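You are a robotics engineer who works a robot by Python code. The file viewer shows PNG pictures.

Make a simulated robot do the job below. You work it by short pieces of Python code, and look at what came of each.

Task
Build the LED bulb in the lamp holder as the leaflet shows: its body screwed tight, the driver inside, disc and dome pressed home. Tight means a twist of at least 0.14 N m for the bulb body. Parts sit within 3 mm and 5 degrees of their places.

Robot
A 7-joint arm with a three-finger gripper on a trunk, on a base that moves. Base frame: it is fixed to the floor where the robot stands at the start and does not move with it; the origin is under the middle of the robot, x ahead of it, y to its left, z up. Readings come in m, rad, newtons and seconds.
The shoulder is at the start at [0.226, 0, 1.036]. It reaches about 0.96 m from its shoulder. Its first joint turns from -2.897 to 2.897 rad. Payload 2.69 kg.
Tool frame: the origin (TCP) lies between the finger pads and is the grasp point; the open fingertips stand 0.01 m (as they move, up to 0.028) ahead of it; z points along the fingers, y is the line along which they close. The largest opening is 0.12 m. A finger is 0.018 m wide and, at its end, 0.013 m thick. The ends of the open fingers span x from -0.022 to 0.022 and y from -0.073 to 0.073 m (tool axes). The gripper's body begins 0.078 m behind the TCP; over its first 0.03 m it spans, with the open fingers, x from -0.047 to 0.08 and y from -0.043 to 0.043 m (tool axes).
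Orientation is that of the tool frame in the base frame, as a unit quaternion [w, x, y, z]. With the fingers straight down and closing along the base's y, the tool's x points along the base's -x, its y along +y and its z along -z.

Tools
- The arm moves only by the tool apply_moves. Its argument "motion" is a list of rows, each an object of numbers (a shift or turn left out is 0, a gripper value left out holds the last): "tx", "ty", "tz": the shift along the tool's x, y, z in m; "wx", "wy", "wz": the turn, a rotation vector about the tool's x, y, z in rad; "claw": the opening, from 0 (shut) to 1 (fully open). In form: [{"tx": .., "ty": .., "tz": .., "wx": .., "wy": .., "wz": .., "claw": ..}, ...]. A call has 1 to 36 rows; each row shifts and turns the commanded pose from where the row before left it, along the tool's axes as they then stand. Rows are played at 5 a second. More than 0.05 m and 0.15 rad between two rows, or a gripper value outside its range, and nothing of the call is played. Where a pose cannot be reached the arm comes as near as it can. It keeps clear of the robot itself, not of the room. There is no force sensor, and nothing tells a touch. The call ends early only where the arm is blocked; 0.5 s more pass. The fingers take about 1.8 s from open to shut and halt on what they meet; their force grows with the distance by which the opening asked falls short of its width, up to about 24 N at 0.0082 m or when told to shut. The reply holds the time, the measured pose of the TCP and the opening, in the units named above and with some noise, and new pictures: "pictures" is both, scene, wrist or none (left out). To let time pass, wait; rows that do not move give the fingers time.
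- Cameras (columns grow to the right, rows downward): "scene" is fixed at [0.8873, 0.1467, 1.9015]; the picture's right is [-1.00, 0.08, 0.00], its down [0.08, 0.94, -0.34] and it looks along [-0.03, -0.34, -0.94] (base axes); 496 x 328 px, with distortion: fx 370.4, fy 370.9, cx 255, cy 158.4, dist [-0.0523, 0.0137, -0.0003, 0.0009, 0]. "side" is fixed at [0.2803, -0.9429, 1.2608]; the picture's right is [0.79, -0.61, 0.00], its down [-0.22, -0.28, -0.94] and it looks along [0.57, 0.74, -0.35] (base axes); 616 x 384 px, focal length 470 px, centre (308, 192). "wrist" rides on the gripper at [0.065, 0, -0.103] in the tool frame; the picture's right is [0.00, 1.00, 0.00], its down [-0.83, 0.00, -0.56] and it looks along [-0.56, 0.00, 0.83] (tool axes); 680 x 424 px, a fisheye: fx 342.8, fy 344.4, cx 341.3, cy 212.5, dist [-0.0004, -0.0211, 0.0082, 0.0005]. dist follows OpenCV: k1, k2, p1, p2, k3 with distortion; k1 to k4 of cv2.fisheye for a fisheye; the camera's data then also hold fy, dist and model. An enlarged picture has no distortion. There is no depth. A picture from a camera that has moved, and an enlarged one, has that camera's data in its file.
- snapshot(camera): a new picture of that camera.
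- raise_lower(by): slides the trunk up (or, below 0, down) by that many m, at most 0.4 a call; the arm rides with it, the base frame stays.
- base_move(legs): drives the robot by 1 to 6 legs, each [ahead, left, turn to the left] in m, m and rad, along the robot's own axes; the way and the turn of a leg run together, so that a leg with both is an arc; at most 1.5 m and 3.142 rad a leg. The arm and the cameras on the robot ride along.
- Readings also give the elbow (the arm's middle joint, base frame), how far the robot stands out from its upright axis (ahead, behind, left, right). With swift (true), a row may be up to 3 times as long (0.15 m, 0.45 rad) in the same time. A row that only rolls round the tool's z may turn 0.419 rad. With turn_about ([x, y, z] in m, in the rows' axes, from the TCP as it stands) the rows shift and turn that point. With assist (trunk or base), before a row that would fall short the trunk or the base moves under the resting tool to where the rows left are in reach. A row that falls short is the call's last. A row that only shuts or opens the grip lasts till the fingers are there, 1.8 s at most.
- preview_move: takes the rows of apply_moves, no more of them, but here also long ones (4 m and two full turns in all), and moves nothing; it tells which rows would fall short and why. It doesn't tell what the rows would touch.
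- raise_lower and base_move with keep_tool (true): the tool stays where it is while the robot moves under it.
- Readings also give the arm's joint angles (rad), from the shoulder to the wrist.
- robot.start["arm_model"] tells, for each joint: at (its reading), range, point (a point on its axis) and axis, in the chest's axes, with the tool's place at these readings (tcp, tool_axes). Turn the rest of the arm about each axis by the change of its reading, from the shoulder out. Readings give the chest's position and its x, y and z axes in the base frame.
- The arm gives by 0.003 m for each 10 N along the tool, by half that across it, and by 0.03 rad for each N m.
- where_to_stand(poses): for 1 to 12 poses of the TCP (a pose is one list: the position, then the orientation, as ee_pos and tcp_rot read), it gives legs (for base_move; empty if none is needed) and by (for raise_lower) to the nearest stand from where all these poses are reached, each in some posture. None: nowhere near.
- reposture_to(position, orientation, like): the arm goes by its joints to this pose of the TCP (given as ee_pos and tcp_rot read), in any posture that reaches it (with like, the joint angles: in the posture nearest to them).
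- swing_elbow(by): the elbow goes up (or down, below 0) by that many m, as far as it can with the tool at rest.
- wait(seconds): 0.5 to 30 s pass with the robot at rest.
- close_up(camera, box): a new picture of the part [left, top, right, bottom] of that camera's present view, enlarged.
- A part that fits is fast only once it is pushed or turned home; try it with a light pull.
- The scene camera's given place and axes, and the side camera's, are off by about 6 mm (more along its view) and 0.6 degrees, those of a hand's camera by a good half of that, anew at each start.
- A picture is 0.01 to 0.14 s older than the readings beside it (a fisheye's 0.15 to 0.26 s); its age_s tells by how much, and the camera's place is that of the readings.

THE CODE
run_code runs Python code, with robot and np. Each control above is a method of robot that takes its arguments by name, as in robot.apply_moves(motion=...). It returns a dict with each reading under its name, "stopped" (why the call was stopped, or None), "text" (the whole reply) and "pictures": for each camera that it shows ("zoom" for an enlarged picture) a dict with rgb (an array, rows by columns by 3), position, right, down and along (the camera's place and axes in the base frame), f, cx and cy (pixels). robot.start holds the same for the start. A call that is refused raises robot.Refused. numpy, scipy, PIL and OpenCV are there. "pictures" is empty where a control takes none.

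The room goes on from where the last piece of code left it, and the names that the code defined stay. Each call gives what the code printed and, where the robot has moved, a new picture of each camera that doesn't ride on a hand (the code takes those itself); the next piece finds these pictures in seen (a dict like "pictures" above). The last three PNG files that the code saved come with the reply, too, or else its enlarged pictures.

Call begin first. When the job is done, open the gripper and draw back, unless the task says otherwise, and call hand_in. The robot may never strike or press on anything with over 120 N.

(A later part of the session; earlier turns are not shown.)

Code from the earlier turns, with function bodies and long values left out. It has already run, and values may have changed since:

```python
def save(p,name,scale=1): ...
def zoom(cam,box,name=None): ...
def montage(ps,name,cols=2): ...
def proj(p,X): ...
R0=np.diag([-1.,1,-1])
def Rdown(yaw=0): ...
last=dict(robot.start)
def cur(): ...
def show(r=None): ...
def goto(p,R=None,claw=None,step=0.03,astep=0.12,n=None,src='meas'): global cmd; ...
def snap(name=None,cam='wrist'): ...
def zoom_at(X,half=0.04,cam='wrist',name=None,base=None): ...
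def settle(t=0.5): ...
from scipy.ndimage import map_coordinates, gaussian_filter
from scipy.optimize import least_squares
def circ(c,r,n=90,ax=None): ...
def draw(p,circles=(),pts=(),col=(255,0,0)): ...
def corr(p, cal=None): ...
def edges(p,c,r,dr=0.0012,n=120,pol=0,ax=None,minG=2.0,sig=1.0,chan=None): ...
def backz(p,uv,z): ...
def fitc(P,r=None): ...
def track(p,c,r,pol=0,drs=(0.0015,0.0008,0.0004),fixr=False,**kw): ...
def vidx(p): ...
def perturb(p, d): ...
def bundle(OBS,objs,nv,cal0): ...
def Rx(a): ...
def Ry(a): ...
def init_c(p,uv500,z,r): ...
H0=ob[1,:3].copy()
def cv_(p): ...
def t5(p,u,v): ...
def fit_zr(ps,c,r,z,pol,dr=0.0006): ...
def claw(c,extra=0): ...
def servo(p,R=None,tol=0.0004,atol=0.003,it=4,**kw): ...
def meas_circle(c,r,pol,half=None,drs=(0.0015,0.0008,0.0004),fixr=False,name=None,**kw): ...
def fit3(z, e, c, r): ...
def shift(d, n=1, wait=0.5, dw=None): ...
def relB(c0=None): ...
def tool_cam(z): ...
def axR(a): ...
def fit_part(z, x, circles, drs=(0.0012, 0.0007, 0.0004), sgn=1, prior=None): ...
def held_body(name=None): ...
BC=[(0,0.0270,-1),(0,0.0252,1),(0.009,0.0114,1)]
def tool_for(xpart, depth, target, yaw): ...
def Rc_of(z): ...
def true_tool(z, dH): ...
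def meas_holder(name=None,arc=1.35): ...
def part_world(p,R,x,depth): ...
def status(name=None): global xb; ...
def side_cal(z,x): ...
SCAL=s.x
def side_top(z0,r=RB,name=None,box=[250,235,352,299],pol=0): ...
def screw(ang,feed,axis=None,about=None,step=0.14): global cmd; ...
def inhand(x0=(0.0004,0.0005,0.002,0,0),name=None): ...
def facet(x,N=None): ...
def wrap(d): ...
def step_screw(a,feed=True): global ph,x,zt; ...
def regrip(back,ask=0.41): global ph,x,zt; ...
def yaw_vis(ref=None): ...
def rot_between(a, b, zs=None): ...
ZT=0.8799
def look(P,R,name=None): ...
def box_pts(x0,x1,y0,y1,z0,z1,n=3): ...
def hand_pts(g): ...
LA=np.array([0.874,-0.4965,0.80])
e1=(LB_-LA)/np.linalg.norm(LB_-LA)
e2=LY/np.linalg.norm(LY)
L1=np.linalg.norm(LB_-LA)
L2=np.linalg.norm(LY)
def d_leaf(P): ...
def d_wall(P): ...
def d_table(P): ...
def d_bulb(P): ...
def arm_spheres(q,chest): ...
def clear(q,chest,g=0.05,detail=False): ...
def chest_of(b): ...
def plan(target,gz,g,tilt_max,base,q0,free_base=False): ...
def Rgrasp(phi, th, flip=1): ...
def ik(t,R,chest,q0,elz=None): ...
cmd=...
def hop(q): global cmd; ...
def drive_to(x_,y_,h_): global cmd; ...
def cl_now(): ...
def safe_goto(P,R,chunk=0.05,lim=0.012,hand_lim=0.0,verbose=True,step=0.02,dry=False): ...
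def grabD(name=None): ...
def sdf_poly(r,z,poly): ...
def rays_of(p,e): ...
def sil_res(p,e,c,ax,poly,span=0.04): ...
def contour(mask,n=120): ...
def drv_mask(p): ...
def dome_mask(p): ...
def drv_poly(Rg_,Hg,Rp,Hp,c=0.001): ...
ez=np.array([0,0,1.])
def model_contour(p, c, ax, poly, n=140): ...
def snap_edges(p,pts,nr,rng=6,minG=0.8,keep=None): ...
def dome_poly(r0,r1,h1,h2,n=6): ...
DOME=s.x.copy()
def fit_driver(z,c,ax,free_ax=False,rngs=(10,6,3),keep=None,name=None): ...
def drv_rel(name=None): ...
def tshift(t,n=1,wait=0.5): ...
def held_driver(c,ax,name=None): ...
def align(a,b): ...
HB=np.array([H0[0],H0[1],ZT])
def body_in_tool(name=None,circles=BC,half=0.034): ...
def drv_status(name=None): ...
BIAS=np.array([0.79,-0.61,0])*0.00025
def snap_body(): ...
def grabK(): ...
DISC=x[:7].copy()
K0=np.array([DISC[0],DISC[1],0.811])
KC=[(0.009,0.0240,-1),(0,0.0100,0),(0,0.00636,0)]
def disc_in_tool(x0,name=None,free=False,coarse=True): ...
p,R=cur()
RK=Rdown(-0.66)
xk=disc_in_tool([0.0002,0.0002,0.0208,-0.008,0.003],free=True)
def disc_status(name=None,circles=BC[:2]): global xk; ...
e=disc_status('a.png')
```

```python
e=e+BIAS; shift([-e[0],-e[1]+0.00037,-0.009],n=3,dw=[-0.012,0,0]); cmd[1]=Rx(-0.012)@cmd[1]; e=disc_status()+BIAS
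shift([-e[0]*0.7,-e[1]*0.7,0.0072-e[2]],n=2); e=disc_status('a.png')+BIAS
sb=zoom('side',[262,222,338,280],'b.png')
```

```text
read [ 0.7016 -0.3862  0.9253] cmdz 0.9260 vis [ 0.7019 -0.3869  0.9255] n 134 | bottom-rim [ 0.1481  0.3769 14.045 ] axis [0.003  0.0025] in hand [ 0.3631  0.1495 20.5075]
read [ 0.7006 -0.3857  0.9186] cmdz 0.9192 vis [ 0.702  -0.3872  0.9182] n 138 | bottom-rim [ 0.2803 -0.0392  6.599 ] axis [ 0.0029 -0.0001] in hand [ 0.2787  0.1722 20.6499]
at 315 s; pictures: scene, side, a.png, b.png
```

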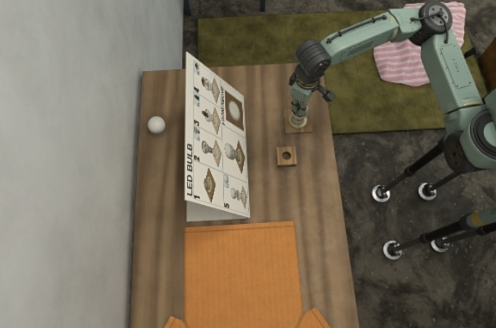

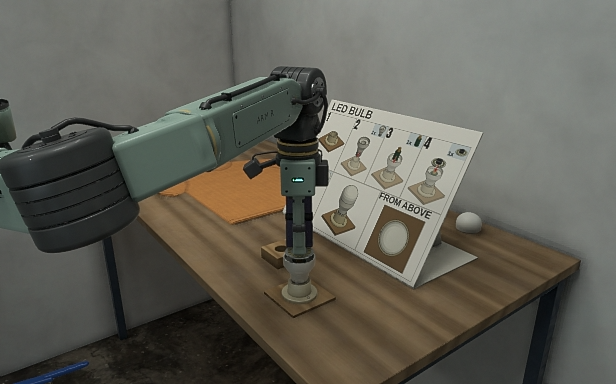

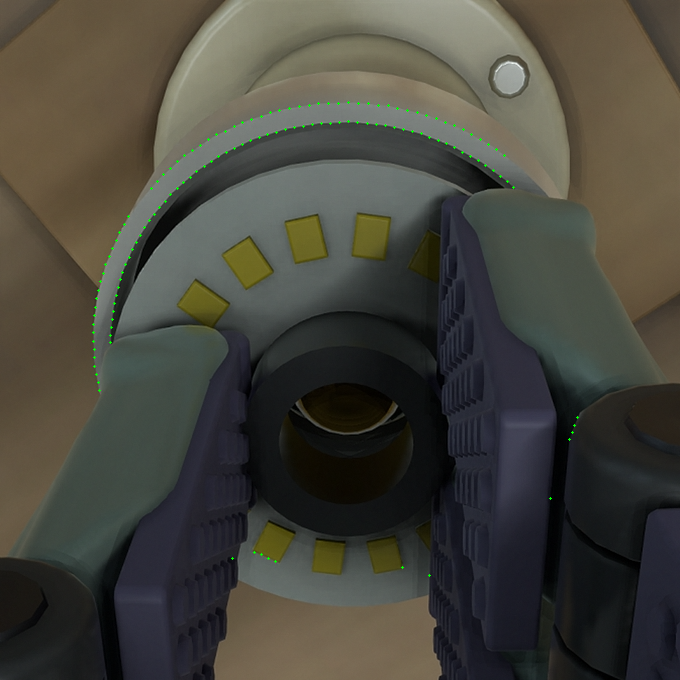

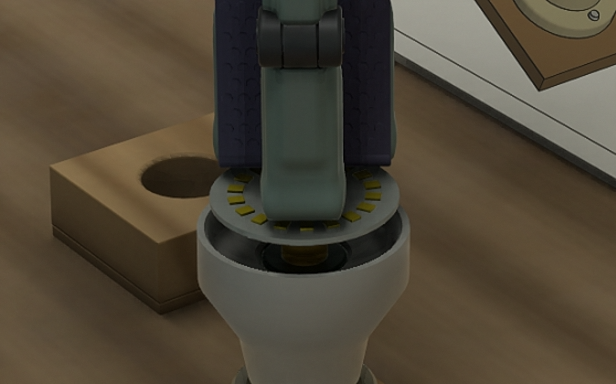

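```python
shift([0,0,-0.0035],n=2); e=disc_status()
shift([0,0,-0.0033],n=2); e=disc_status()
shift([0,0,max(-0.004,-0.0034-e[2])],n=2); e=disc_status('a.png')
sb=zoom('side',[262,222,338,280],'b.png')
```

```text
read [ 0.7016 -0.3857  0.9166] cmdz 0.9157 vis [ 0.7023 -0.3876  0.9131] n 120 | bottom-rim [ 0.5527 -0.4868  1.5412] axis [ 0.001 -0.002] in hand [ 0.2632  0.1911 20.6729]
read [ 0.7013 -0.3864  0.9123] cmdz 0.9124 vis [ 0.702  -0.387   0.9121] n 148 | bottom-rim [0.085  0.4862 1.0677] axis [0.0012 0.0163] in hand [ 0.5148  0.1754 20.1518]
read [ 0.7015 -0.3859  0.9082] cmdz 0.9084 vis [ 0.7016 -0.3864  0.908 ] n 172 | bottom-rim [ 0.4188  0.2879 -3.3965] axis [ 0.0747 -0.057 ] in hand [ 0.5641  0.1675 20.5754]
at 319 s; pictures: scene, side, a.png, b.png
```

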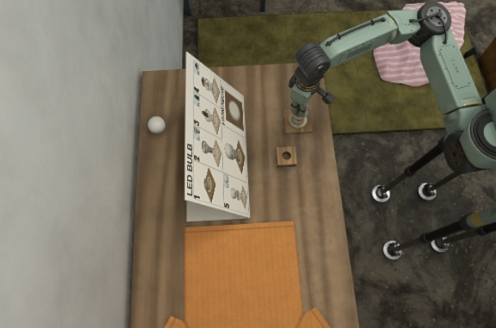

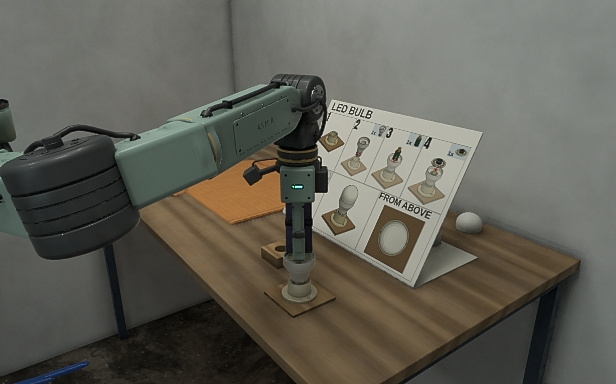

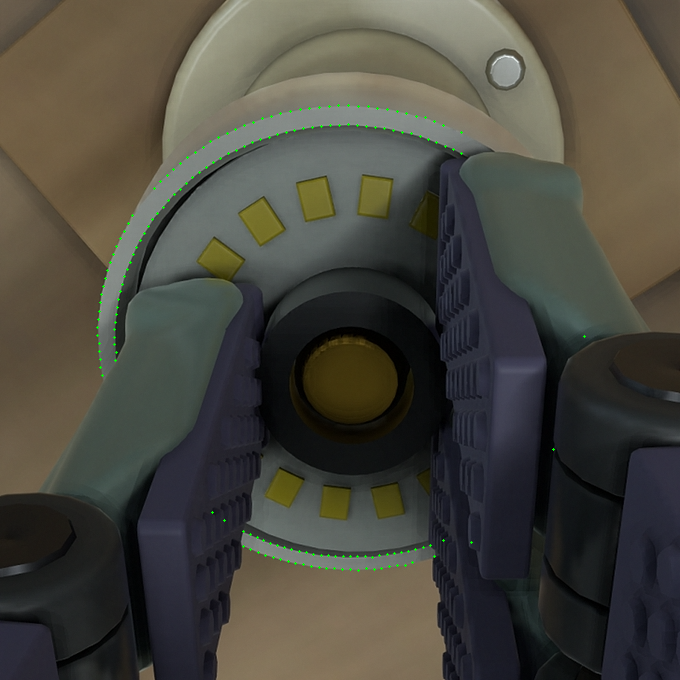

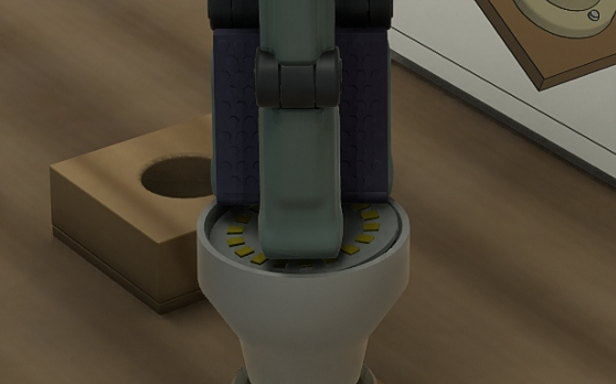

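```python
claw(0.21); settle(); claw(0.4); shift([0,0,0.045],n=3); show()
def disc_on_body(name=None,z0=ZT+0.005):
    p,R,d,n=body_in_tool(circles=BC[:2]); z=corr(zoom_at(HB,0.031,base=corr(snap()))); z['position']=z['position']-d
    best=None; g=gaussian_filter(z['rgb'].astype(float).mean(2),1)
    for zz in np.arange(ZT+0.001,ZT+0.010,0.0002):
        a=proj(z,circ([H0[0],H0[1],zz],0.0103)); b=proj(z,circ([H0[0],H0[1],zz],0.0097))
        sc=np.clip(map_coordinates(g,a.T[::-1],order=1)-map_coordinates(g,b.T[::-1],order=1),-10,10).sum()
        if best is None or sc>best[0]: best=(sc,zz)
    x,m,e=fit_part(z,[H0[0],H0[1],best[1],0,0],[(-0.009,0.0240,-1),(0,0.0100,0),(0,0.00636,0)],drs=(0.0007,0.0004,0.0003))
    if name: save(draw(z,[],e),name)
    print('hub top: coarse %.2f; fit'%((best[1]-ZT)*1000),(x[:3]-HB)*1000,'tilt',x[3:]); return x
xd=disc_on_body('a.png')
zs=side_cal(zoom('side',[262,232,338,280]),SCAL); save(draw(zs,[([H0[0],H0[1],ZT+0.003],0.010)]),'b.png',1.5)
```

```text
t 322.5 pos [ 0.6998 -0.3851  0.954 ] yaw -0.662 tilt [ 0.0024 -0.0114] gap 0.0474 q [1.477, 1.81, -1.354, 1.84, 1.852, -1.714, 1.072] elbow [0.3599, -0.4933, 1.13] stop None
hub top: coarse 4.20; fit [ 0.0767 -0.2957  3.1874] tilt [ 0.0032 -0.    ]
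at 322 s; pictures: scene, side, a.png, b.png
```

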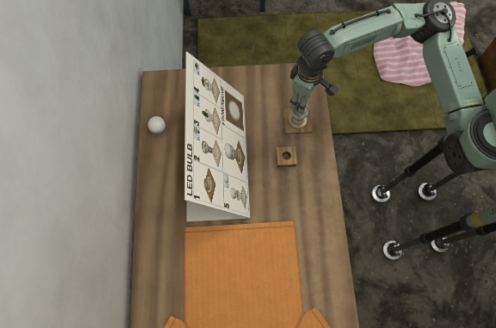

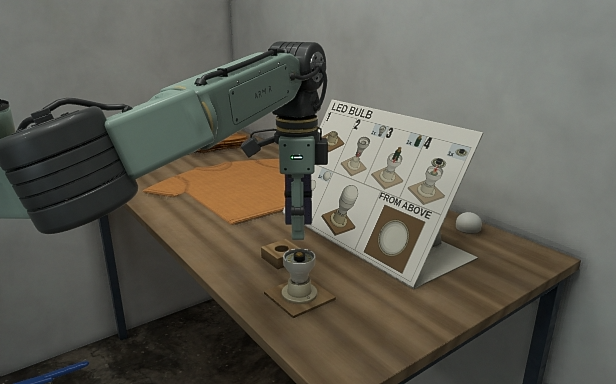

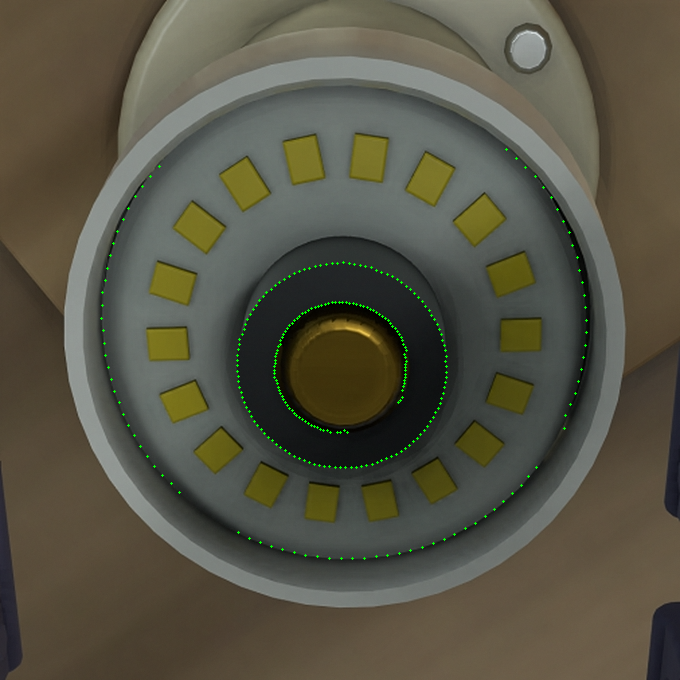

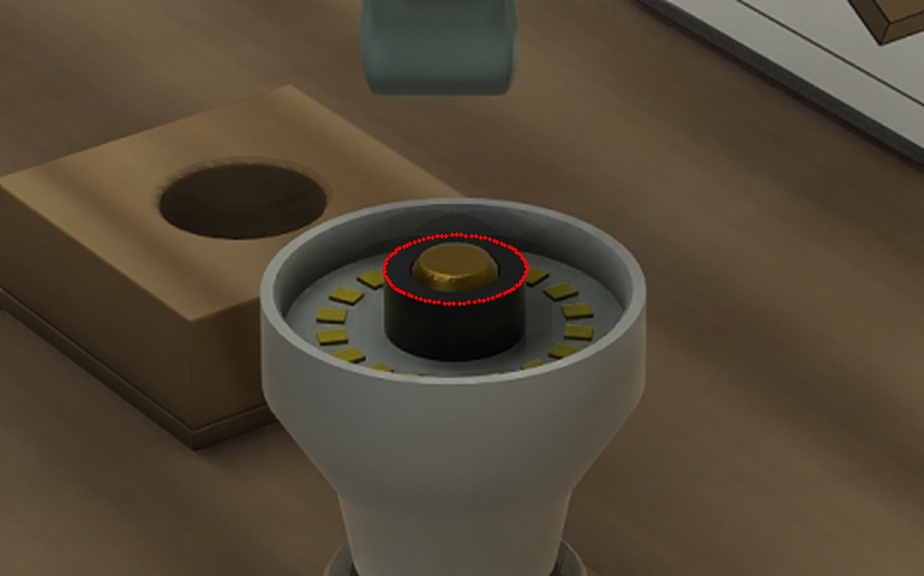

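```python
claw(0.105); goto([H0[0],H0[1],0.918],RK); settle(); show()
def hand_off():
    p,R,d,n=body_in_tool(circles=BC[:2]); t=R.T@(HB-p); print('rim centre in tool',t*1000,'n',n,'cmdz %.4f'%cmd[0][2],'read z',last['ee_pos'][2],'gap',last['finger_gap']); return t
t=hand_off()
tshift([t[0]*0.8,(t[1]-0.0006)*0.8,t[2]-0.0335],n=2); t=hand_off()
zoom('wrist',[270,85,390,205],'a.png'); sb=zoom('side',[262,232,338,280],'b.png')
```

```text
t 324.7 pos [ 0.7013 -0.387   0.9175] yaw -0.662 tilt [-0.0006 -0.0019] gap 0.0126 q [1.48, 1.766, -1.414, 1.864, 1.805, -1.663, 1.073] elbow [0.3637, -0.4991, 1.1116] stop None
rim centre in tool [ 1.2613 -0.3835 37.4318] n 201 cmdz 0.9180 read z 0.9175 gap 0.0126
rim centre in tool [ 0.4479  0.1335 33.0976] n 192 cmdz 0.9141 read z 0.9123 gap 0.0126
at 326 s; pictures: scene, side, a.png, b.png
```

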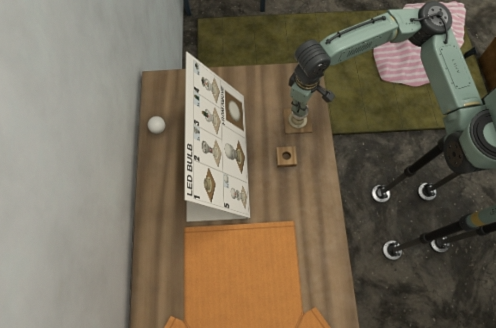

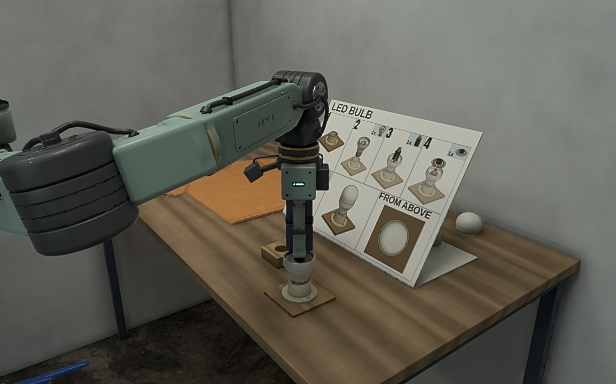

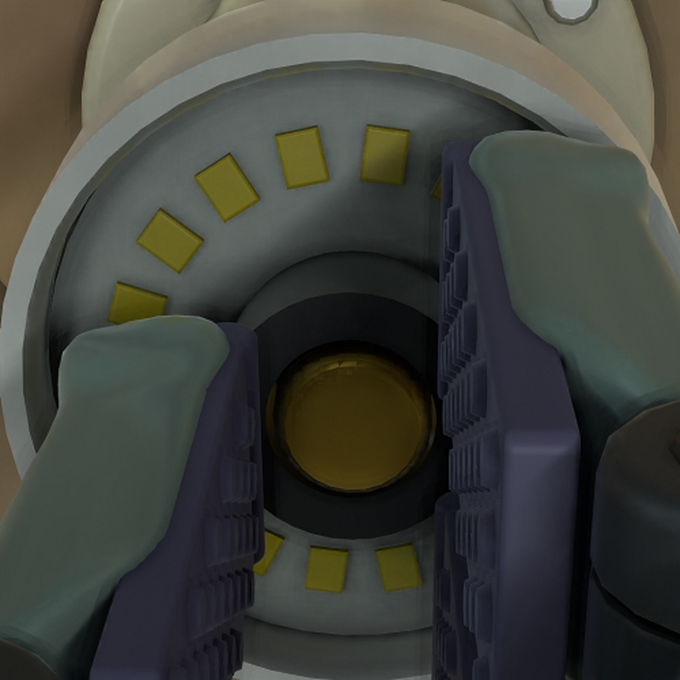

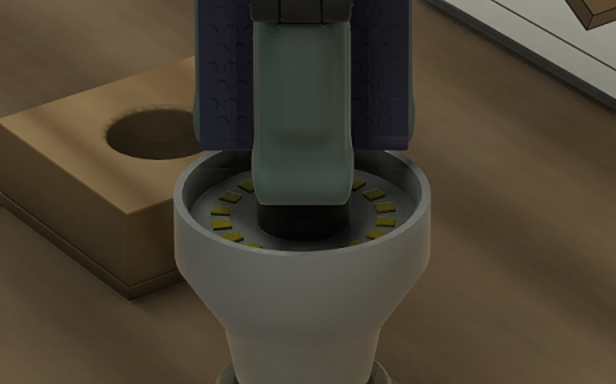

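```python
c0z=cmd[0][2]; t0=t[2]
for i in range(6):
    r=shift([0,0,-0.002],n=1); t=hand_off(); lag=(c0z-cmd[0][2])-(t0-t[2]); print('   lag %.1f mm ~ %.0f N'%(lag*1000,lag/0.0003),r['stopped'])
    if lag>0.0072 or r['stopped']: break
zoom('wrist',[270,85,390,205],'a.png'); sb=zoom('side',[262,232,338,280],'b.png')
```

```text
rim centre in tool [ 0.4515  0.1341 31.0925] n 183 cmdz 0.9121 read z 0.9111 gap 0.0126
   lag -0.0 mm ~ -0 N None
rim centre in tool [ 0.2216 -0.0457 30.5265] n 181 cmdz 0.9101 read z 0.9106 gap 0.0126
   lag 1.4 mm ~ 5 N None
rim centre in tool [ 0.2272 -0.108  30.4791] n 179 cmdz 0.9081 read z 0.9097 gap 0.0126
   lag 3.4 mm ~ 11 N None
rim centre in tool [ 0.2267 -0.0226 30.3807] n 176 cmdz 0.9061 read z 0.9096 gap 0.0126
   lag 5.3 mm ~ 18 N None
rim centre in tool [ 0.224  -0.0225 30.3241] n 176 cmdz 0.9041 read z 0.9095 gap 0.0126
   lag 7.2 mm ~ 24 N None
at 331 s; pictures: scene, side, a.png, b.png
```

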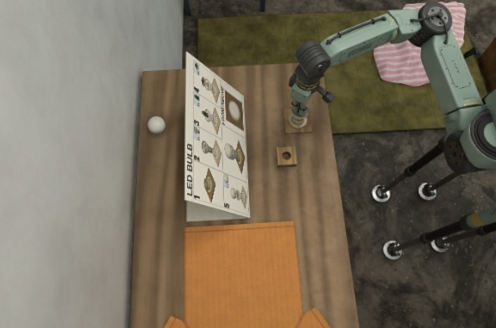

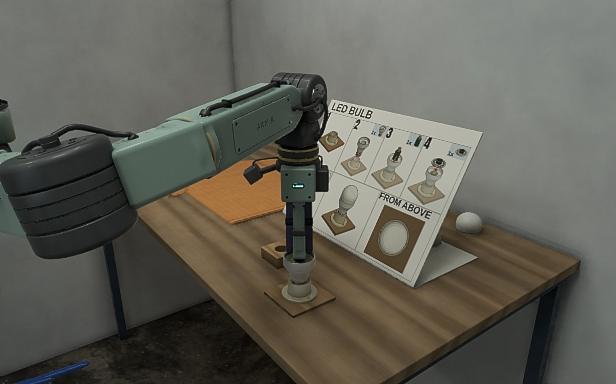

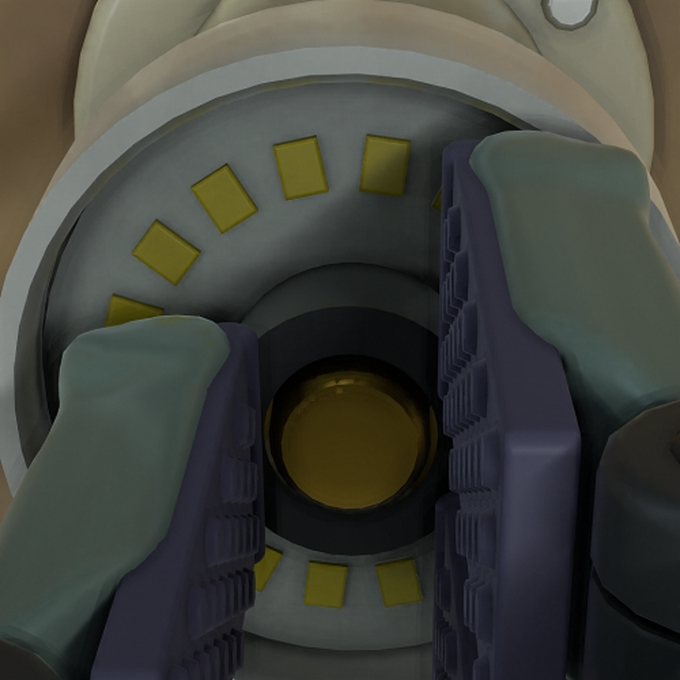

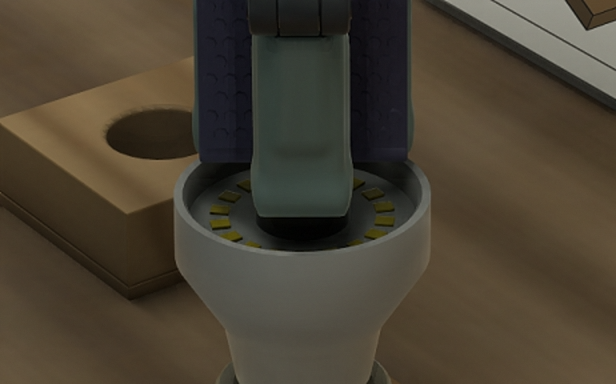

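```python
shift([0,0,0.012],n=3); claw(0.25); t=hand_off()
tshift([t[0]*0.7,t[1]*0.7,t[2]-0.0283],n=2); t=hand_off()
if t[2]>0.029: tshift([0,0,t[2]-0.0283]); t=hand_off()
claw(0.19); claw(0.135); settle(); t=hand_off()
def disc_z():
    p,R,d,n=body_in_tool(circles=BC[:2]); z=corr(zoom_at(HB,0.031,base=corr(snap()))); z['position']=z['position']-d; return z
zA=disc_z(); sA=zoom('side',[272,235,328,275])
for i in range(3):
    shift([0,0,0.001]); t=hand_off()
zB=disc_z(); sB=zoom('side',[272,235,328,275])
montage([zA,zB],'a.png'); montage([sA,sB],'b.png')
```

```text
rim centre in tool [ 0.5331  0.3862 34.9887] n 194 cmdz 0.9161 read z 0.9162 gap 0.0298
rim centre in tool [ 0.9565  0.0315 28.5532] n 186 cmdz 0.9094 read z 0.9098 gap 0.0298
rim centre in tool [ 0.9741  0.1213 28.6732] n 169 cmdz 0.9094 read z 0.9098 gap 0.0189
rim centre in tool [ 0.9553  0.1113 28.736 ] n 170 cmdz 0.9104 read z 0.9099 gap 0.0189
rim centre in tool [ 0.2652  0.7008 30.8621] n 174 cmdz 0.9114 read z 0.9097 gap 0.0156
rim centre in tool [ 0.223   0.6531 31.9558] n 179 cmdz 0.9124 read z 0.9132 gap 0.0156
at 340 s; pictures: scene, side, a.png, b.png
```

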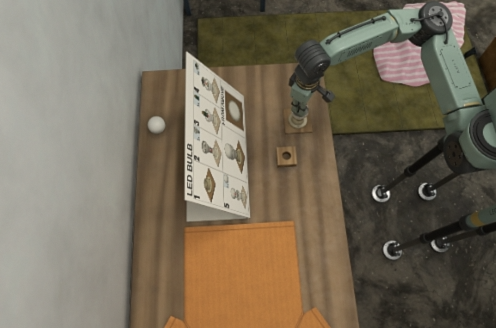

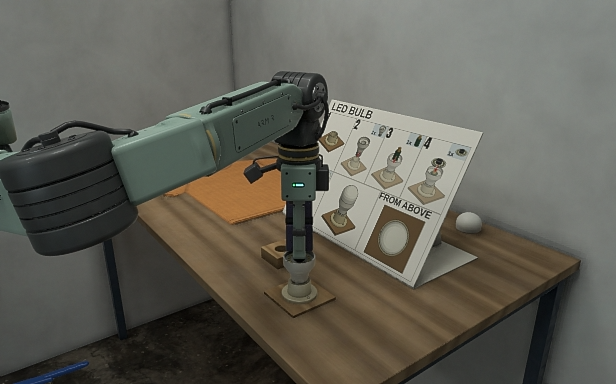

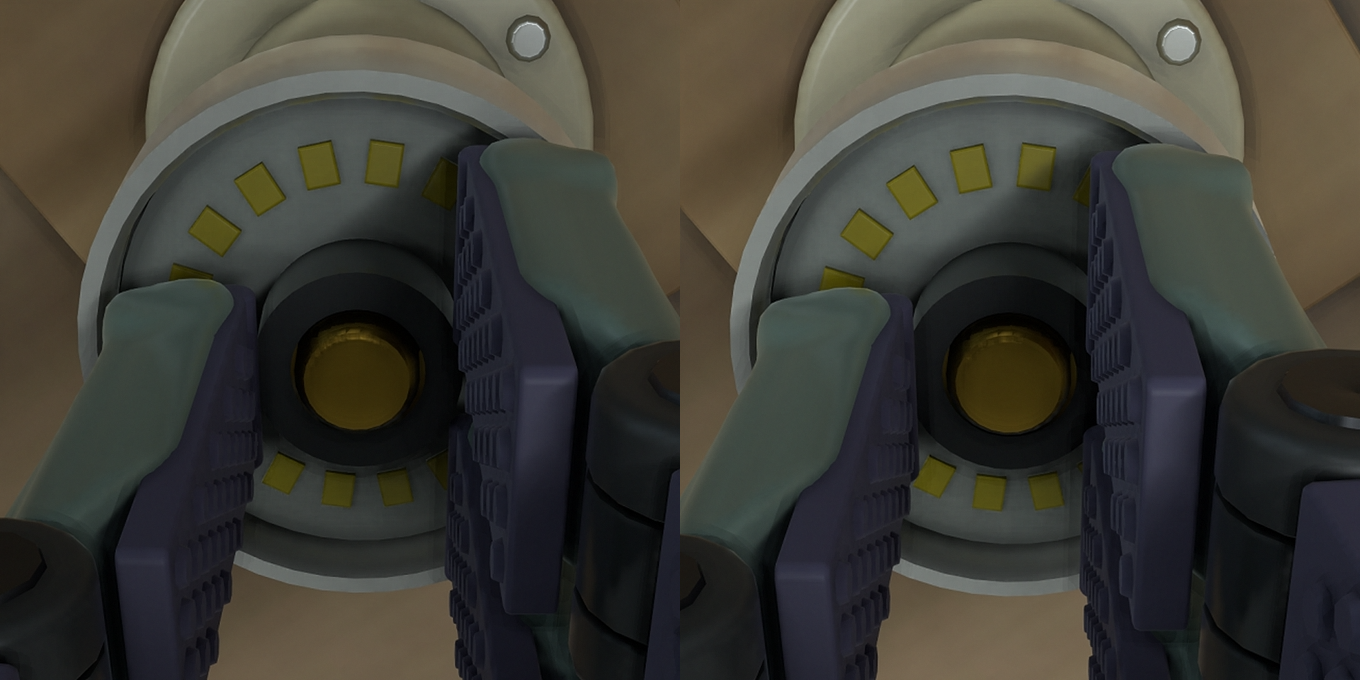

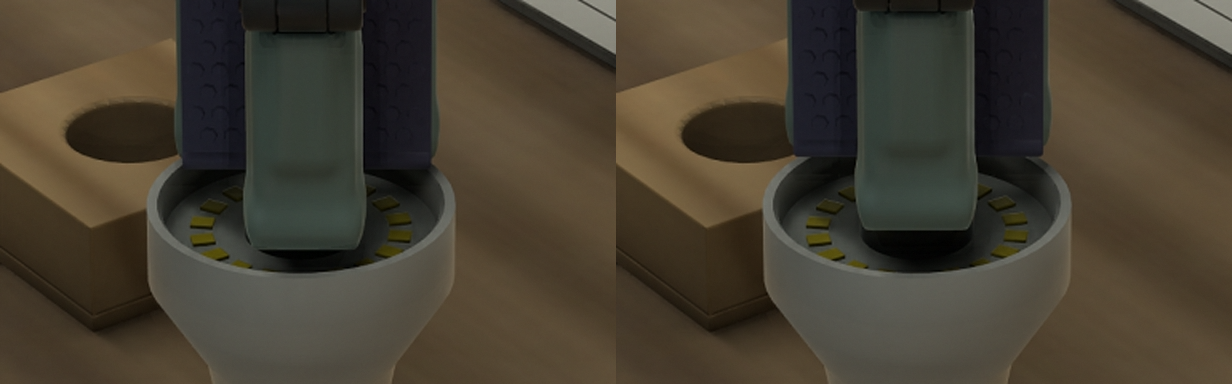

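```python
claw(0.25); t=hand_off()
tshift([t[0]*0.7,t[1]*0.7,t[2]-0.0275],n=2); t=hand_off()
if t[2]>0.028: tshift([0,0,0.0008]); t=hand_off()
claw(0.19); claw(0.125); settle(); t=hand_off()
ss=[zoom('side',[272,235,328,275])]
for i in range(5):
    shift([0,0,0.0006]); t=hand_off(); ss.append(zoom('side',[272,235,328,275]))
    if last['finger_gap']<0.017: break
montage([s_['rgb'][100:330,120:500] for s_ in ss],'b.png',3)
claw(0.105+0.1); shift([0,0,0.035],n=2); claw(0.4); settle(); xd=disc_on_body('a.png')
```

```text
rim centre in tool [ 0.2065  0.627  31.9465] n 189 cmdz 0.9124 read z 0.9131 gap 0.0298
rim centre in tool [ 0.3276  0.7063 28.5432] n 183 cmdz 0.9079 read z 0.9084 gap 0.0298
rim centre in tool [ 0.3141  0.6996 28.5243] n 184 cmdz 0.9071 read z 0.9083 gap 0.0298
rim centre in tool [ 3.6943  1.6752 22.164 ] n 44 cmdz 0.9071 read z 0.9075 gap 0.0184
rim centre in tool [ 0.1196  0.1314 28.0133] n 172 cmdz 0.9077 read z 0.9075 gap 0.0184
rim centre in tool [ 0.1214  0.1335 28.0113] n 171 cmdz 0.9083 read z 0.9075 gap 0.0184
rim centre in tool [ 0.1213  0.1313 28.0282] n 172 cmdz 0.9089 read z 0.9075 gap 0.0184
rim centre in tool [ 0.1174  0.1259 28.0341] n 172 cmdz 0.9095 read z 0.9075 gap 0.0184
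rim centre in tool [ 0.1209  0.1276 28.0461] n 173 cmdz 0.9101 read z 0.9076 gap 0.0184
hub top: coarse 3.80; fit [0.0037 0.0312 3.3099] tilt [0.0012 0.0015]
at 352 s; pictures: scene, side, b.png, a.png
```

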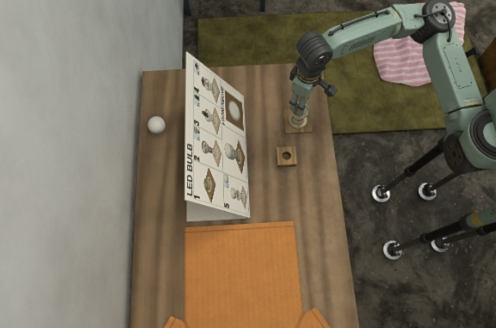

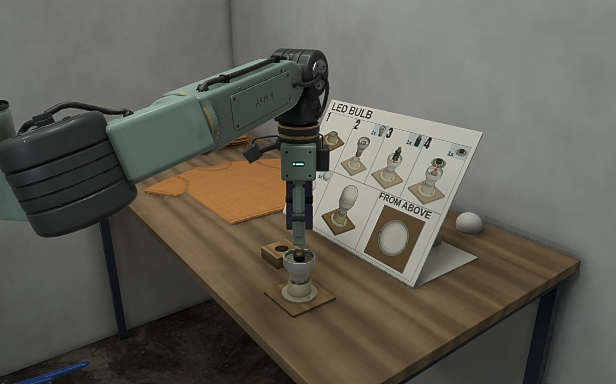

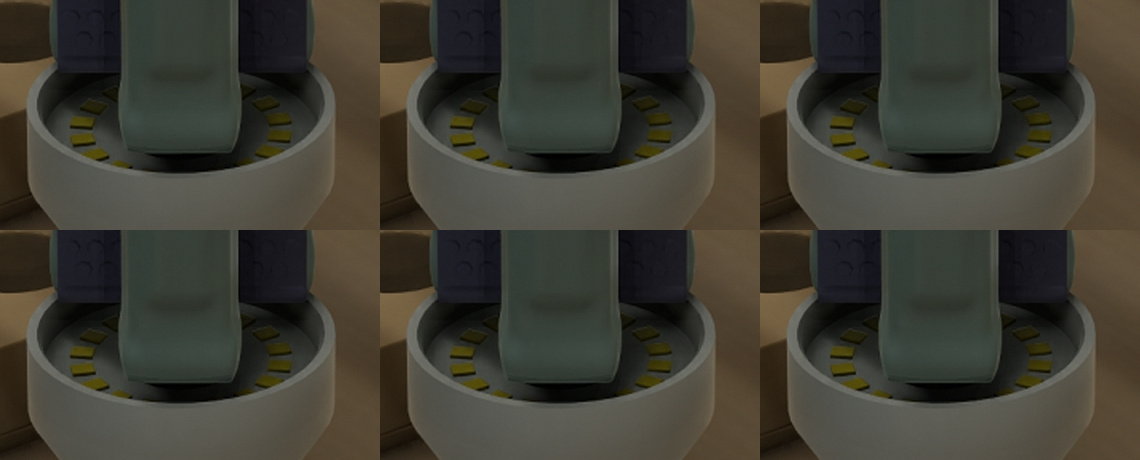

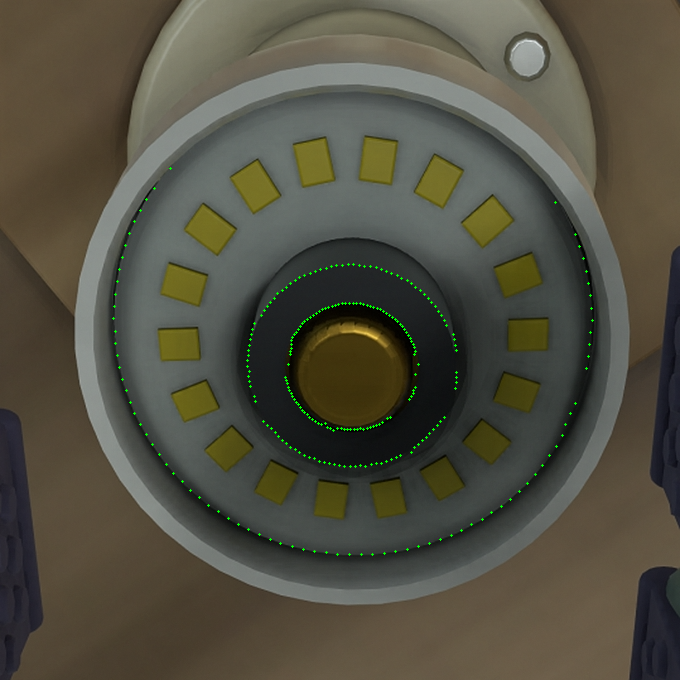

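```python
def d_leaf(P):
    Q=P-LA; a=np.clip(Q@e1,0,L1); b=np.clip(Q@e2,0,L2); d=np.linalg.norm(Q-a[:,None]*e1-b[:,None]*e2,axis=1)-0.003
    lo=np.array([0.9,-0.418,0.8]); hi=np.array([1.06,-0.15,1.0])   # struts behind it
    return np.minimum(d,np.linalg.norm(np.maximum(np.maximum(lo-P,P-hi),0),axis=1))
def d_table(P):
    lo=np.array([0.583,-0.632,0.0]); hi=np.array([1.3,1,0.7985]); d=np.maximum(lo-P,P-hi)
    return np.linalg.norm(np.maximum(d,0),axis=1)+np.minimum(d.max(1),0)
DM=np.array([DOME[0],DOME[1],0.8167])
for base in ([0.365,-0.315,-0.45],[0.36,-0.325,-0.65],[0.36,-0.325,-0.85]):
  ch=chest_of(np.array(base))
  for th in (0.45,0.55):
    for phi in (-1.95,-1.8,-1.65):
        R=Rgrasp(phi,th); t=DM-R[:,2]*0.021; o=[]; q=np.array([0.4,1.5,-1.4,1.4,1.7,-1.5,-0.8])
        for elz in (0.96,1.02,1.08):
            q,e=ik(t,R,ch,q,elz); d=clear(q,ch,0.07,True); o.append((round(float(e),3),d['arm_leaf']))
        print(base,th,phi,o,{k:d[k] for k in('arm_wall','hand_leaf','hand_wall','hand_table','arm_bulb')},q.round(2))
```

```text
[0.365, -0.315, -0.45] 0.45 -1.95 [(0.0, 0.011), (0.0, 0.0093), (0.0, 0.0055)] {'arm_wall': 0.0424, 'hand_leaf': 0.0405, 'hand_wall': 0.0136, 'hand_table': 0.0032, 'arm_bulb': 0.086} [ 0.48  1.7  -1.68  1.53  1.99 -1.11 -0.69]
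[0.365, -0.315, -0.45] 0.45 -1.8 [(0.0, 0.0184), (0.0, 0.0171), (0.0, 0.013)] {'arm_wall': 0.0279, 'hand_leaf': 0.0468, 'hand_wall': 0.0106, 'hand_table': 0.0032, 'arm_bulb': 0.0852} [ 0.45  1.7  -1.69  1.46  2.06 -1.16 -0.89]
[0.365, -0.315, -0.45] 0.45 -1.65 [(0.0, 0.0226), (0.0, 0.0221), (0.0, 0.0177)] {'arm_wall': 0.0113, 'hand_leaf': 0.0524, 'hand_wall': 0.0088, 'hand_table': 0.0032, 'arm_bulb': 0.0843} [ 0.4   1.71 -1.71  1.38  2.13 -1.23 -1.08]
[0.365, -0.315, -0.45] 0.55 -1.95 [(0.0, 0.0252), (0.0, 0.0242), (0.0, 0.0211)] {'arm_wall': 0.0475, 'hand_leaf': 0.0403, 'hand_wall': 0.0148, 'hand_table': 0.0016, 'arm_bulb': 0.0871} [ 0.53  1.71 -1.71  1.55  2.09 -1.01 -0.77]
[0.365, -0.315, -0.45] 0.55 -1.8 [(0.0, 0.0342), (0.0, 0.0336), (0.0, 0.0299)] {'arm_wall': 0.0324, 'hand_leaf': 0.0469, 'hand_wall': 0.0113, 'hand_table': 0.0016, 'arm_bulb': 0.0861} [ 0.48  1.71 -1.73  1.46  2.18 -1.09 -0.98]
[0.365, -0.315, -0.45] 0.55 -1.65 [(0.0, 0.0393), (0.0, 0.039), (0.0, 0.0347)] {'arm_wall': 0.0125, 'hand_leaf': 0.0519, 'hand_wall': 0.009, 'hand_table': 0.0016, 'arm_bulb': 0.0849} [ 0.43  1.71 -1.75  1.36  2.25 -1.18 -1.17]
[0.36, -0.325, -0.65] 0.45 -1.95 [(0.0, 0.0137), (0.0, 0.012), (0.0, 0.0082)] {'arm_wall': 0.0424, 'hand_leaf': 0.0405, 'hand_wall': 0.0136, 'hand_table': 0.0032, 'arm_bulb': 0.1164} [ 0.14  1.7  -1.7   1.43  1.99 -1.09 -0.65]
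[0.36, -0.325, -0.65] 0.45 -1.8 [(0.0, 0.0211), (0.0, 0.0201), (0.0, 0.016)] {'arm_wall': 0.0279, 'hand_leaf': 0.0468, 'hand_wall': 0.0106, 'hand_table': 0.0032, 'arm_bulb': 0.1147} [ 0.1   1.71 -1.71  1.35  2.07 -1.15 -0.85]
[0.36, -0.325, -0.65] 0.45 -1.65 [(0.0, 0.0253), (0.0, 0.0251), (0.0, 0.0207)] {'arm_wall': 0.0113, 'hand_leaf': 0.0524, 'hand_wall': 0.0088, 'hand_table': 0.0032, 'arm_bulb': 0.1123} [ 0.06  1.71 -1.73  1.26  2.14 -1.22 -1.05]
[0.36, -0.325, -0.65] 0.55 -1.95 [(0.0, 0.0282), (0.0, 0.0271), (0.0, 0.0238)] {'arm_wall': 0.0475, 'hand_leaf': 0.0403, 'hand_wall': 0.0148, 'hand_table': 0.0016, 'arm_bulb': 0.1178} [ 0.19  1.71 -1.73  1.46  2.08 -0.99 -0.72]
[0.36, -0.325, -0.65] 0.55 -1.8 [(0.0, 0.0375), (0.0, 0.0368), (0.0, 0.0328)] {'arm_wall': 0.0324, 'hand_leaf': 0.0469, 'hand_wall': 0.0113, 'hand_table': 0.0016, 'arm_bulb': 0.1166} [ 0.14  1.71 -1.75  1.36  2.18 -1.07 -0.94]
[0.36, -0.325, -0.65] 0.55 -1.65 [(0.0, 0.0425), (0.0, 0.0427), (0.0, 0.0379)] {'arm_wall': 0.0125, 'hand_leaf': 0.0519, 'hand_wall': 0.009, 'hand_table': 0.0016, 'arm_bulb': 0.1139} [ 0.09  1.71 -1.77  1.26  2.27 -1.16 -1.14]
[0.36, -0.325, -0.85] 0.45 -1.95 [(0.0, 0.0119), (0.0, 0.0108), (0.0, 0.007)] {'arm_wall': 0.0424, 'hand_leaf': 0.0405, 'hand_wall': 0.0136, 'hand_table': 0.0032, 'arm_bulb': 0.1429} [-0.19  1.71 -1.72  1.28  2.02 -1.1  -0.67]
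[0.36, -0.325, -0.85] 0.45 -1.8 [(0.0, 0.0181), (0.0, 0.0181), (0.0, 0.0139)] {'arm_wall': 0.0279, 'hand_leaf': 0.0468, 'hand_wall': 0.0106, 'hand_table': 0.0032, 'arm_bulb': 0.1405} [-0.23  1.71 -1.74  1.19  2.11 -1.16 -0.88]
[0.36, -0.325, -0.85] 0.45 -1.65 [(0.0, 0.02), (0.0, 0.0217), (0.0, 0.0172)] {'arm_wall': 0.0113, 'hand_leaf': 0.0524, 'hand_wall': 0.0088, 'hand_table': 0.0032, 'arm_bulb': 0.1369} [-0.28  1.71 -1.77  1.09  2.19 -1.23 -1.08]
[0.36, -0.325, -0.85] 0.55 -1.95 [(0.0, 0.0272), (0.0, 0.0266), (0.0, 0.0232)] {'arm_wall': 0.0475, 'hand_leaf': 0.0403, 'hand_wall': 0.0148, 'hand_table': 0.0016, 'arm_bulb': 0.1461} [-0.14  1.71 -1.75  1.32  2.11 -0.99 -0.73]
[0.36, -0.325, -0.85] 0.55 -1.8 [(0.0, 0.0356), (0.0, 0.0357), (0.0, 0.0315)] {'arm_wall': 0.0324, 'hand_leaf': 0.0469, 'hand_wall': 0.0113, 'hand_table': 0.0016, 'arm_bulb': 0.1432} [-0.19  1.71 -1.78  1.22  2.23 -1.07 -0.96]
[0.36, -0.325, -0.85] 0.55 -1.65 [(0.0, 0.0386), (0.0, 0.0399), (0.0, 0.0353)] {'arm_wall': 0.0125, 'hand_leaf': 0.0519, 'hand_wall': 0.009, 'hand_table': 0.0016, 'arm_bulb': 0.1395} [-0.25  1.72 -1.81  1.1   2.32 -1.17 -1.17]
at 352 s; pictures: none, as the robot has not moved
```

```python
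claw(0.6)
goto([0.70,-0.37,1.02],RK); goto([0.72,-0.17,1.02],Rgrasp(-2.9,0.25)); settle(); show()
drive_to(0.08,-0.30,last['robot x, y, heading'][2])
drive_to(0.27,-0.315,-0.6)
print(cl_now())
drive_to(0.36,-0.32,last['robot x, y, heading'][2]); print(cl_now())
```

```text
t 356.3 pos [ 0.7192 -0.1688  1.0188] yaw 0.242 tilt [0.243  0.0556] gap 0.0716 q [1.197, 1.847, -1.129, 2.08, 1.861, -1.618, 0.737] elbow [0.4479, -0.4565, 1.149] stop None
None [0.08, -0.3001, 0.004] [0.678, 0.306, 0.306, 0.375]
t 358.7 pos [ 0.7338 -0.3193  1.0187] yaw 0.242 tilt [0.243  0.0556] gap 0.0716 q [1.196, 1.847, -1.129, 2.08, 1.861, -1.618, 0.737] elbow [0.4622, -0.6081, 1.1496] stop None
None [0.2682, -0.3182, -0.606] [0.678, 0.306, 0.306, 0.375]
t 362.6 pos [ 0.7927 -0.7039  1.0186] yaw -0.365 tilt [ 0.2309 -0.093 ] gap 0.0716 q [1.196, 1.847, -1.129, 2.08, 1.861, -1.618, 0.737] elbow [0.4052, -0.7847, 1.151] stop None
{'arm_leaf': 0.2923, 'arm_wall': 0.4195, 'arm_table': 0.2065, 'arm_bulb': 0.1881, 'hand_leaf': 0.2137, 'hand_wall': 0.3907, 'hand_table': 0.1895}
None [0.3615, -0.3139, -0.603] [0.678, 0.306, 0.306, 0.375]
t 364.7 pos [ 0.8853 -0.7048  1.0183] yaw -0.365 tilt [ 0.2309 -0.093 ] gap 0.0716 q [1.196, 1.847, -1.129, 2.08, 1.861, -1.618, 0.737] elbow [0.5001, -0.7868, 1.1511] stop None
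{'arm_leaf': 0.2328, 'arm_wall': 0.3279, 'arm_table': 0.1772, 'arm_bulb': 0.1159, 'hand_leaf': 0.1755, 'hand_wall': 0.2991, 'hand_table': 0.1901}
at 365 s; pictures: scene, side
```

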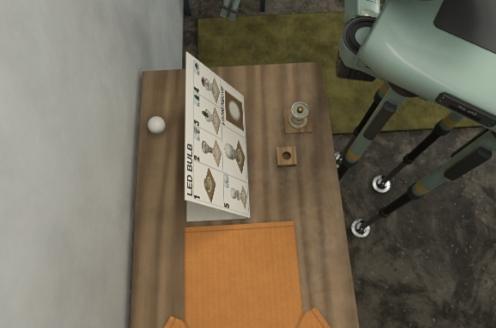

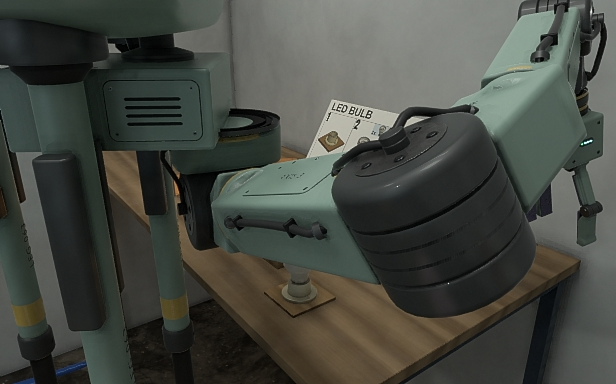

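```python
RM=Rgrasp(-1.8,0.5); GM=DM-RM[:,2]*0.022
MP=dome_poly(*DOME[3:7])
def fit_dome(z,c,ax,free_ax=False,rngs=(14,7,3),keep=None,name=None,poly=None):
    poly=MP if poly is None else poly
    c=np.array(c,float); ax=np.array(ax,float); u=np.cross(ax,[0,1.,0]); u/=np.linalg.norm(u); v_=np.cross(ax,u); x=np.r_[c,0,0]
    def axf(x): a=ax+u*x[3]+v_*x[4]; return a/np.linalg.norm(a)
    for rng in rngs:
        e=snap_edges(z,*model_contour(z,x[:3],axf(x),poly,220),rng,keep=keep,minG=2)
        s=least_squares(lambda x:np.r_[sil_res(z,e,x[:3],axf(x),poly)/0.0001,x[3:]/(0.3 if free_ax else 0.001)],x,loss='cauchy' if rng<10 else 'soft_l1',x_scale=[.001]*3+[.03]*2); x=s.x
    good=np.abs(s.fun[:len(e)])<1.5
    if name: save(draw(z,[model_pts(z,x[:3],axf(x))],e[good]),name)
    return x[:3],axf(x),np.median(abs(s.fun)),good.sum()
def model_pts(z,c,ax):
    u=np.cross(ax,[1,0,0.]); u/=np.linalg.norm(u); A=np.stack([u,np.cross(ax,u),ax],1); return circ(c+ax*DOME[5],DOME[4],60,A)
def dome_rel(name=None):
    z=corr(zoom_at(DM+[0,0,0.003],0.036,base=corr(snap()))); c,a,m,n=fit_dome(z,DOME[:3],ez,name=name)
    p,R=true_tool(z,np.zeros(3)); g=R.T@(c+ez*DOME[5]-p); print('dome',c,round(m,2),n,'equator centre in tool',g*1000); return g
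ok=safe_goto([1.12,-0.59,0.93],RM)
if ok: ok=safe_goto(GM-RM[:,2]*0.06,RM)
if ok: g=dome_rel('a.png')
```

```text
t 372.6 pos [ 1.1186 -0.5895  0.9286] yaw 1.343 tilt [0.1055 0.4628] gap 0.0716 q [0.456, 1.531, -1.246, 1.319, 1.887, -1.632, -1.025] elbow [0.7508, -0.7424, 1.0342] stop None
    {'arm_leaf': 0.1265, 'arm_wall': 0.073, 'arm_table': 0.1717, 'arm_bulb': 0.1116, 'hand_leaf': 0.099, 'hand_wall': 0.0531, 'hand_table': 0.0972}
t 376.9 pos [ 1.1603 -0.4444  0.8893] yaw 1.341 tilt [0.1069 0.461 ] gap 0.0716 q [0.237, 1.491, -1.318, 1.372, 1.801, -1.463, -0.815] elbow [0.811, -0.6913, 1.0172] stop None
    {'arm_leaf': 0.0423, 'arm_wall': 0.0363, 'arm_table': 0.1534, 'arm_bulb': 0.1014, 'hand_leaf': 0.0459, 'hand_wall': 0.0164, 'hand_table': 0.0561}
dome [ 1.1697 -0.4053  0.8032] 0.16 220 equator centre in tool [-0.5935  0.7191 82.3363]
at 377 s; pictures: scene, side, a.png
```

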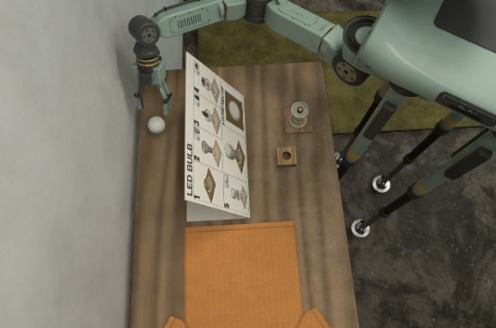

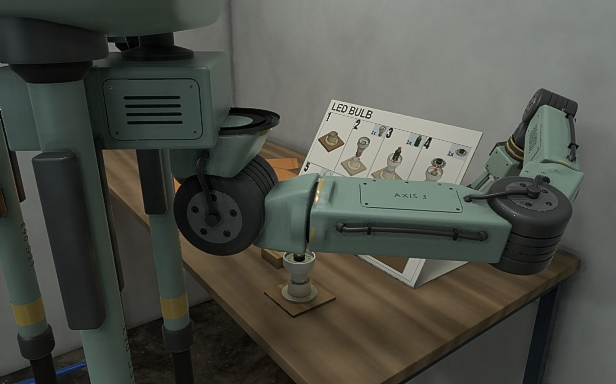

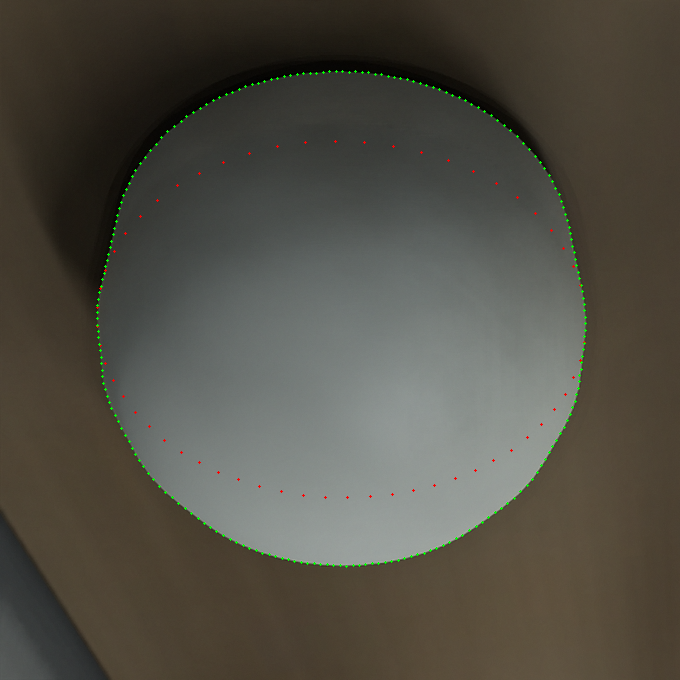

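```python
tshift([g[0]*0.7,g[1]*0.7,0.03],n=3); show(); print(cl_now()); g=dome_rel()
tshift([g[0]*0.7,g[1]*0.7,g[2]-0.031],n=3); show(); print(cl_now()); g=dome_rel()
tshift([g[0]*0.7,g[1]*0.7,g[2]-0.0215],n=3); show(); print(cl_now()); g=dome_rel('a.png')
zoom('scene',[115,60,215,145],'b.png');
```

```text
t 378.5 pos [ 1.163  -0.4299  0.8622] yaw 1.341 tilt [0.1069 0.461 ] gap 0.0716 q [0.223, 1.484, -1.361, 1.381, 1.799, -1.415, -0.805] elbow [0.8162, -0.6865, 1.0081] stop None
{'arm_leaf': 0.0297, 'arm_wall': 0.0345, 'arm_table': 0.1411, 'arm_bulb': 0.094, 'hand_leaf': 0.047, 'hand_wall': 0.0149, 'hand_table': 0.0303}
dome [ 1.1695 -0.4071  0.8048] 0.17 220 equator centre in tool [ 0.0076 -0.3946 52.8393]
t 379.9 pos [ 1.1656 -0.421   0.8446] yaw 1.341 tilt [0.1069 0.461 ] gap 0.0716 q [0.206, 1.454, -1.375, 1.377, 1.772, -1.391, -0.803] elbow [0.8163, -0.6842, 0.9954] stop None
{'arm_leaf': 0.0276, 'arm_wall': 0.0316, 'arm_table': 0.1252, 'arm_bulb': 0.0913, 'hand_leaf': 0.0454, 'hand_wall': 0.012, 'hand_table': 0.0111}
dome [ 1.1686 -0.4072  0.8049] 0.19 213 equator centre in tool [-0.4147  0.495  31.1019]
t 381.4 pos [ 1.1671 -0.4172  0.8347] yaw 1.341 tilt [0.1069 0.461 ] gap 0.0716 q [0.199, 1.442, -1.382, 1.377, 1.758, -1.381, -0.799] elbow [0.818, -0.6802, 0.9915] stop None
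{'arm_leaf': 0.0262, 'arm_wall': 0.0309, 'arm_table': 0.1169, 'arm_bulb': 0.0902, 'hand_leaf': 0.0449, 'hand_wall': 0.0112, 'hand_table': 0.0026}
dome [ 1.1685 -0.4064  0.8044] 0.17 215 equator centre in tool [ 0.0234  0.1091 21.3579]
at 381 s; pictures: scene, side, a.png, b.png
```

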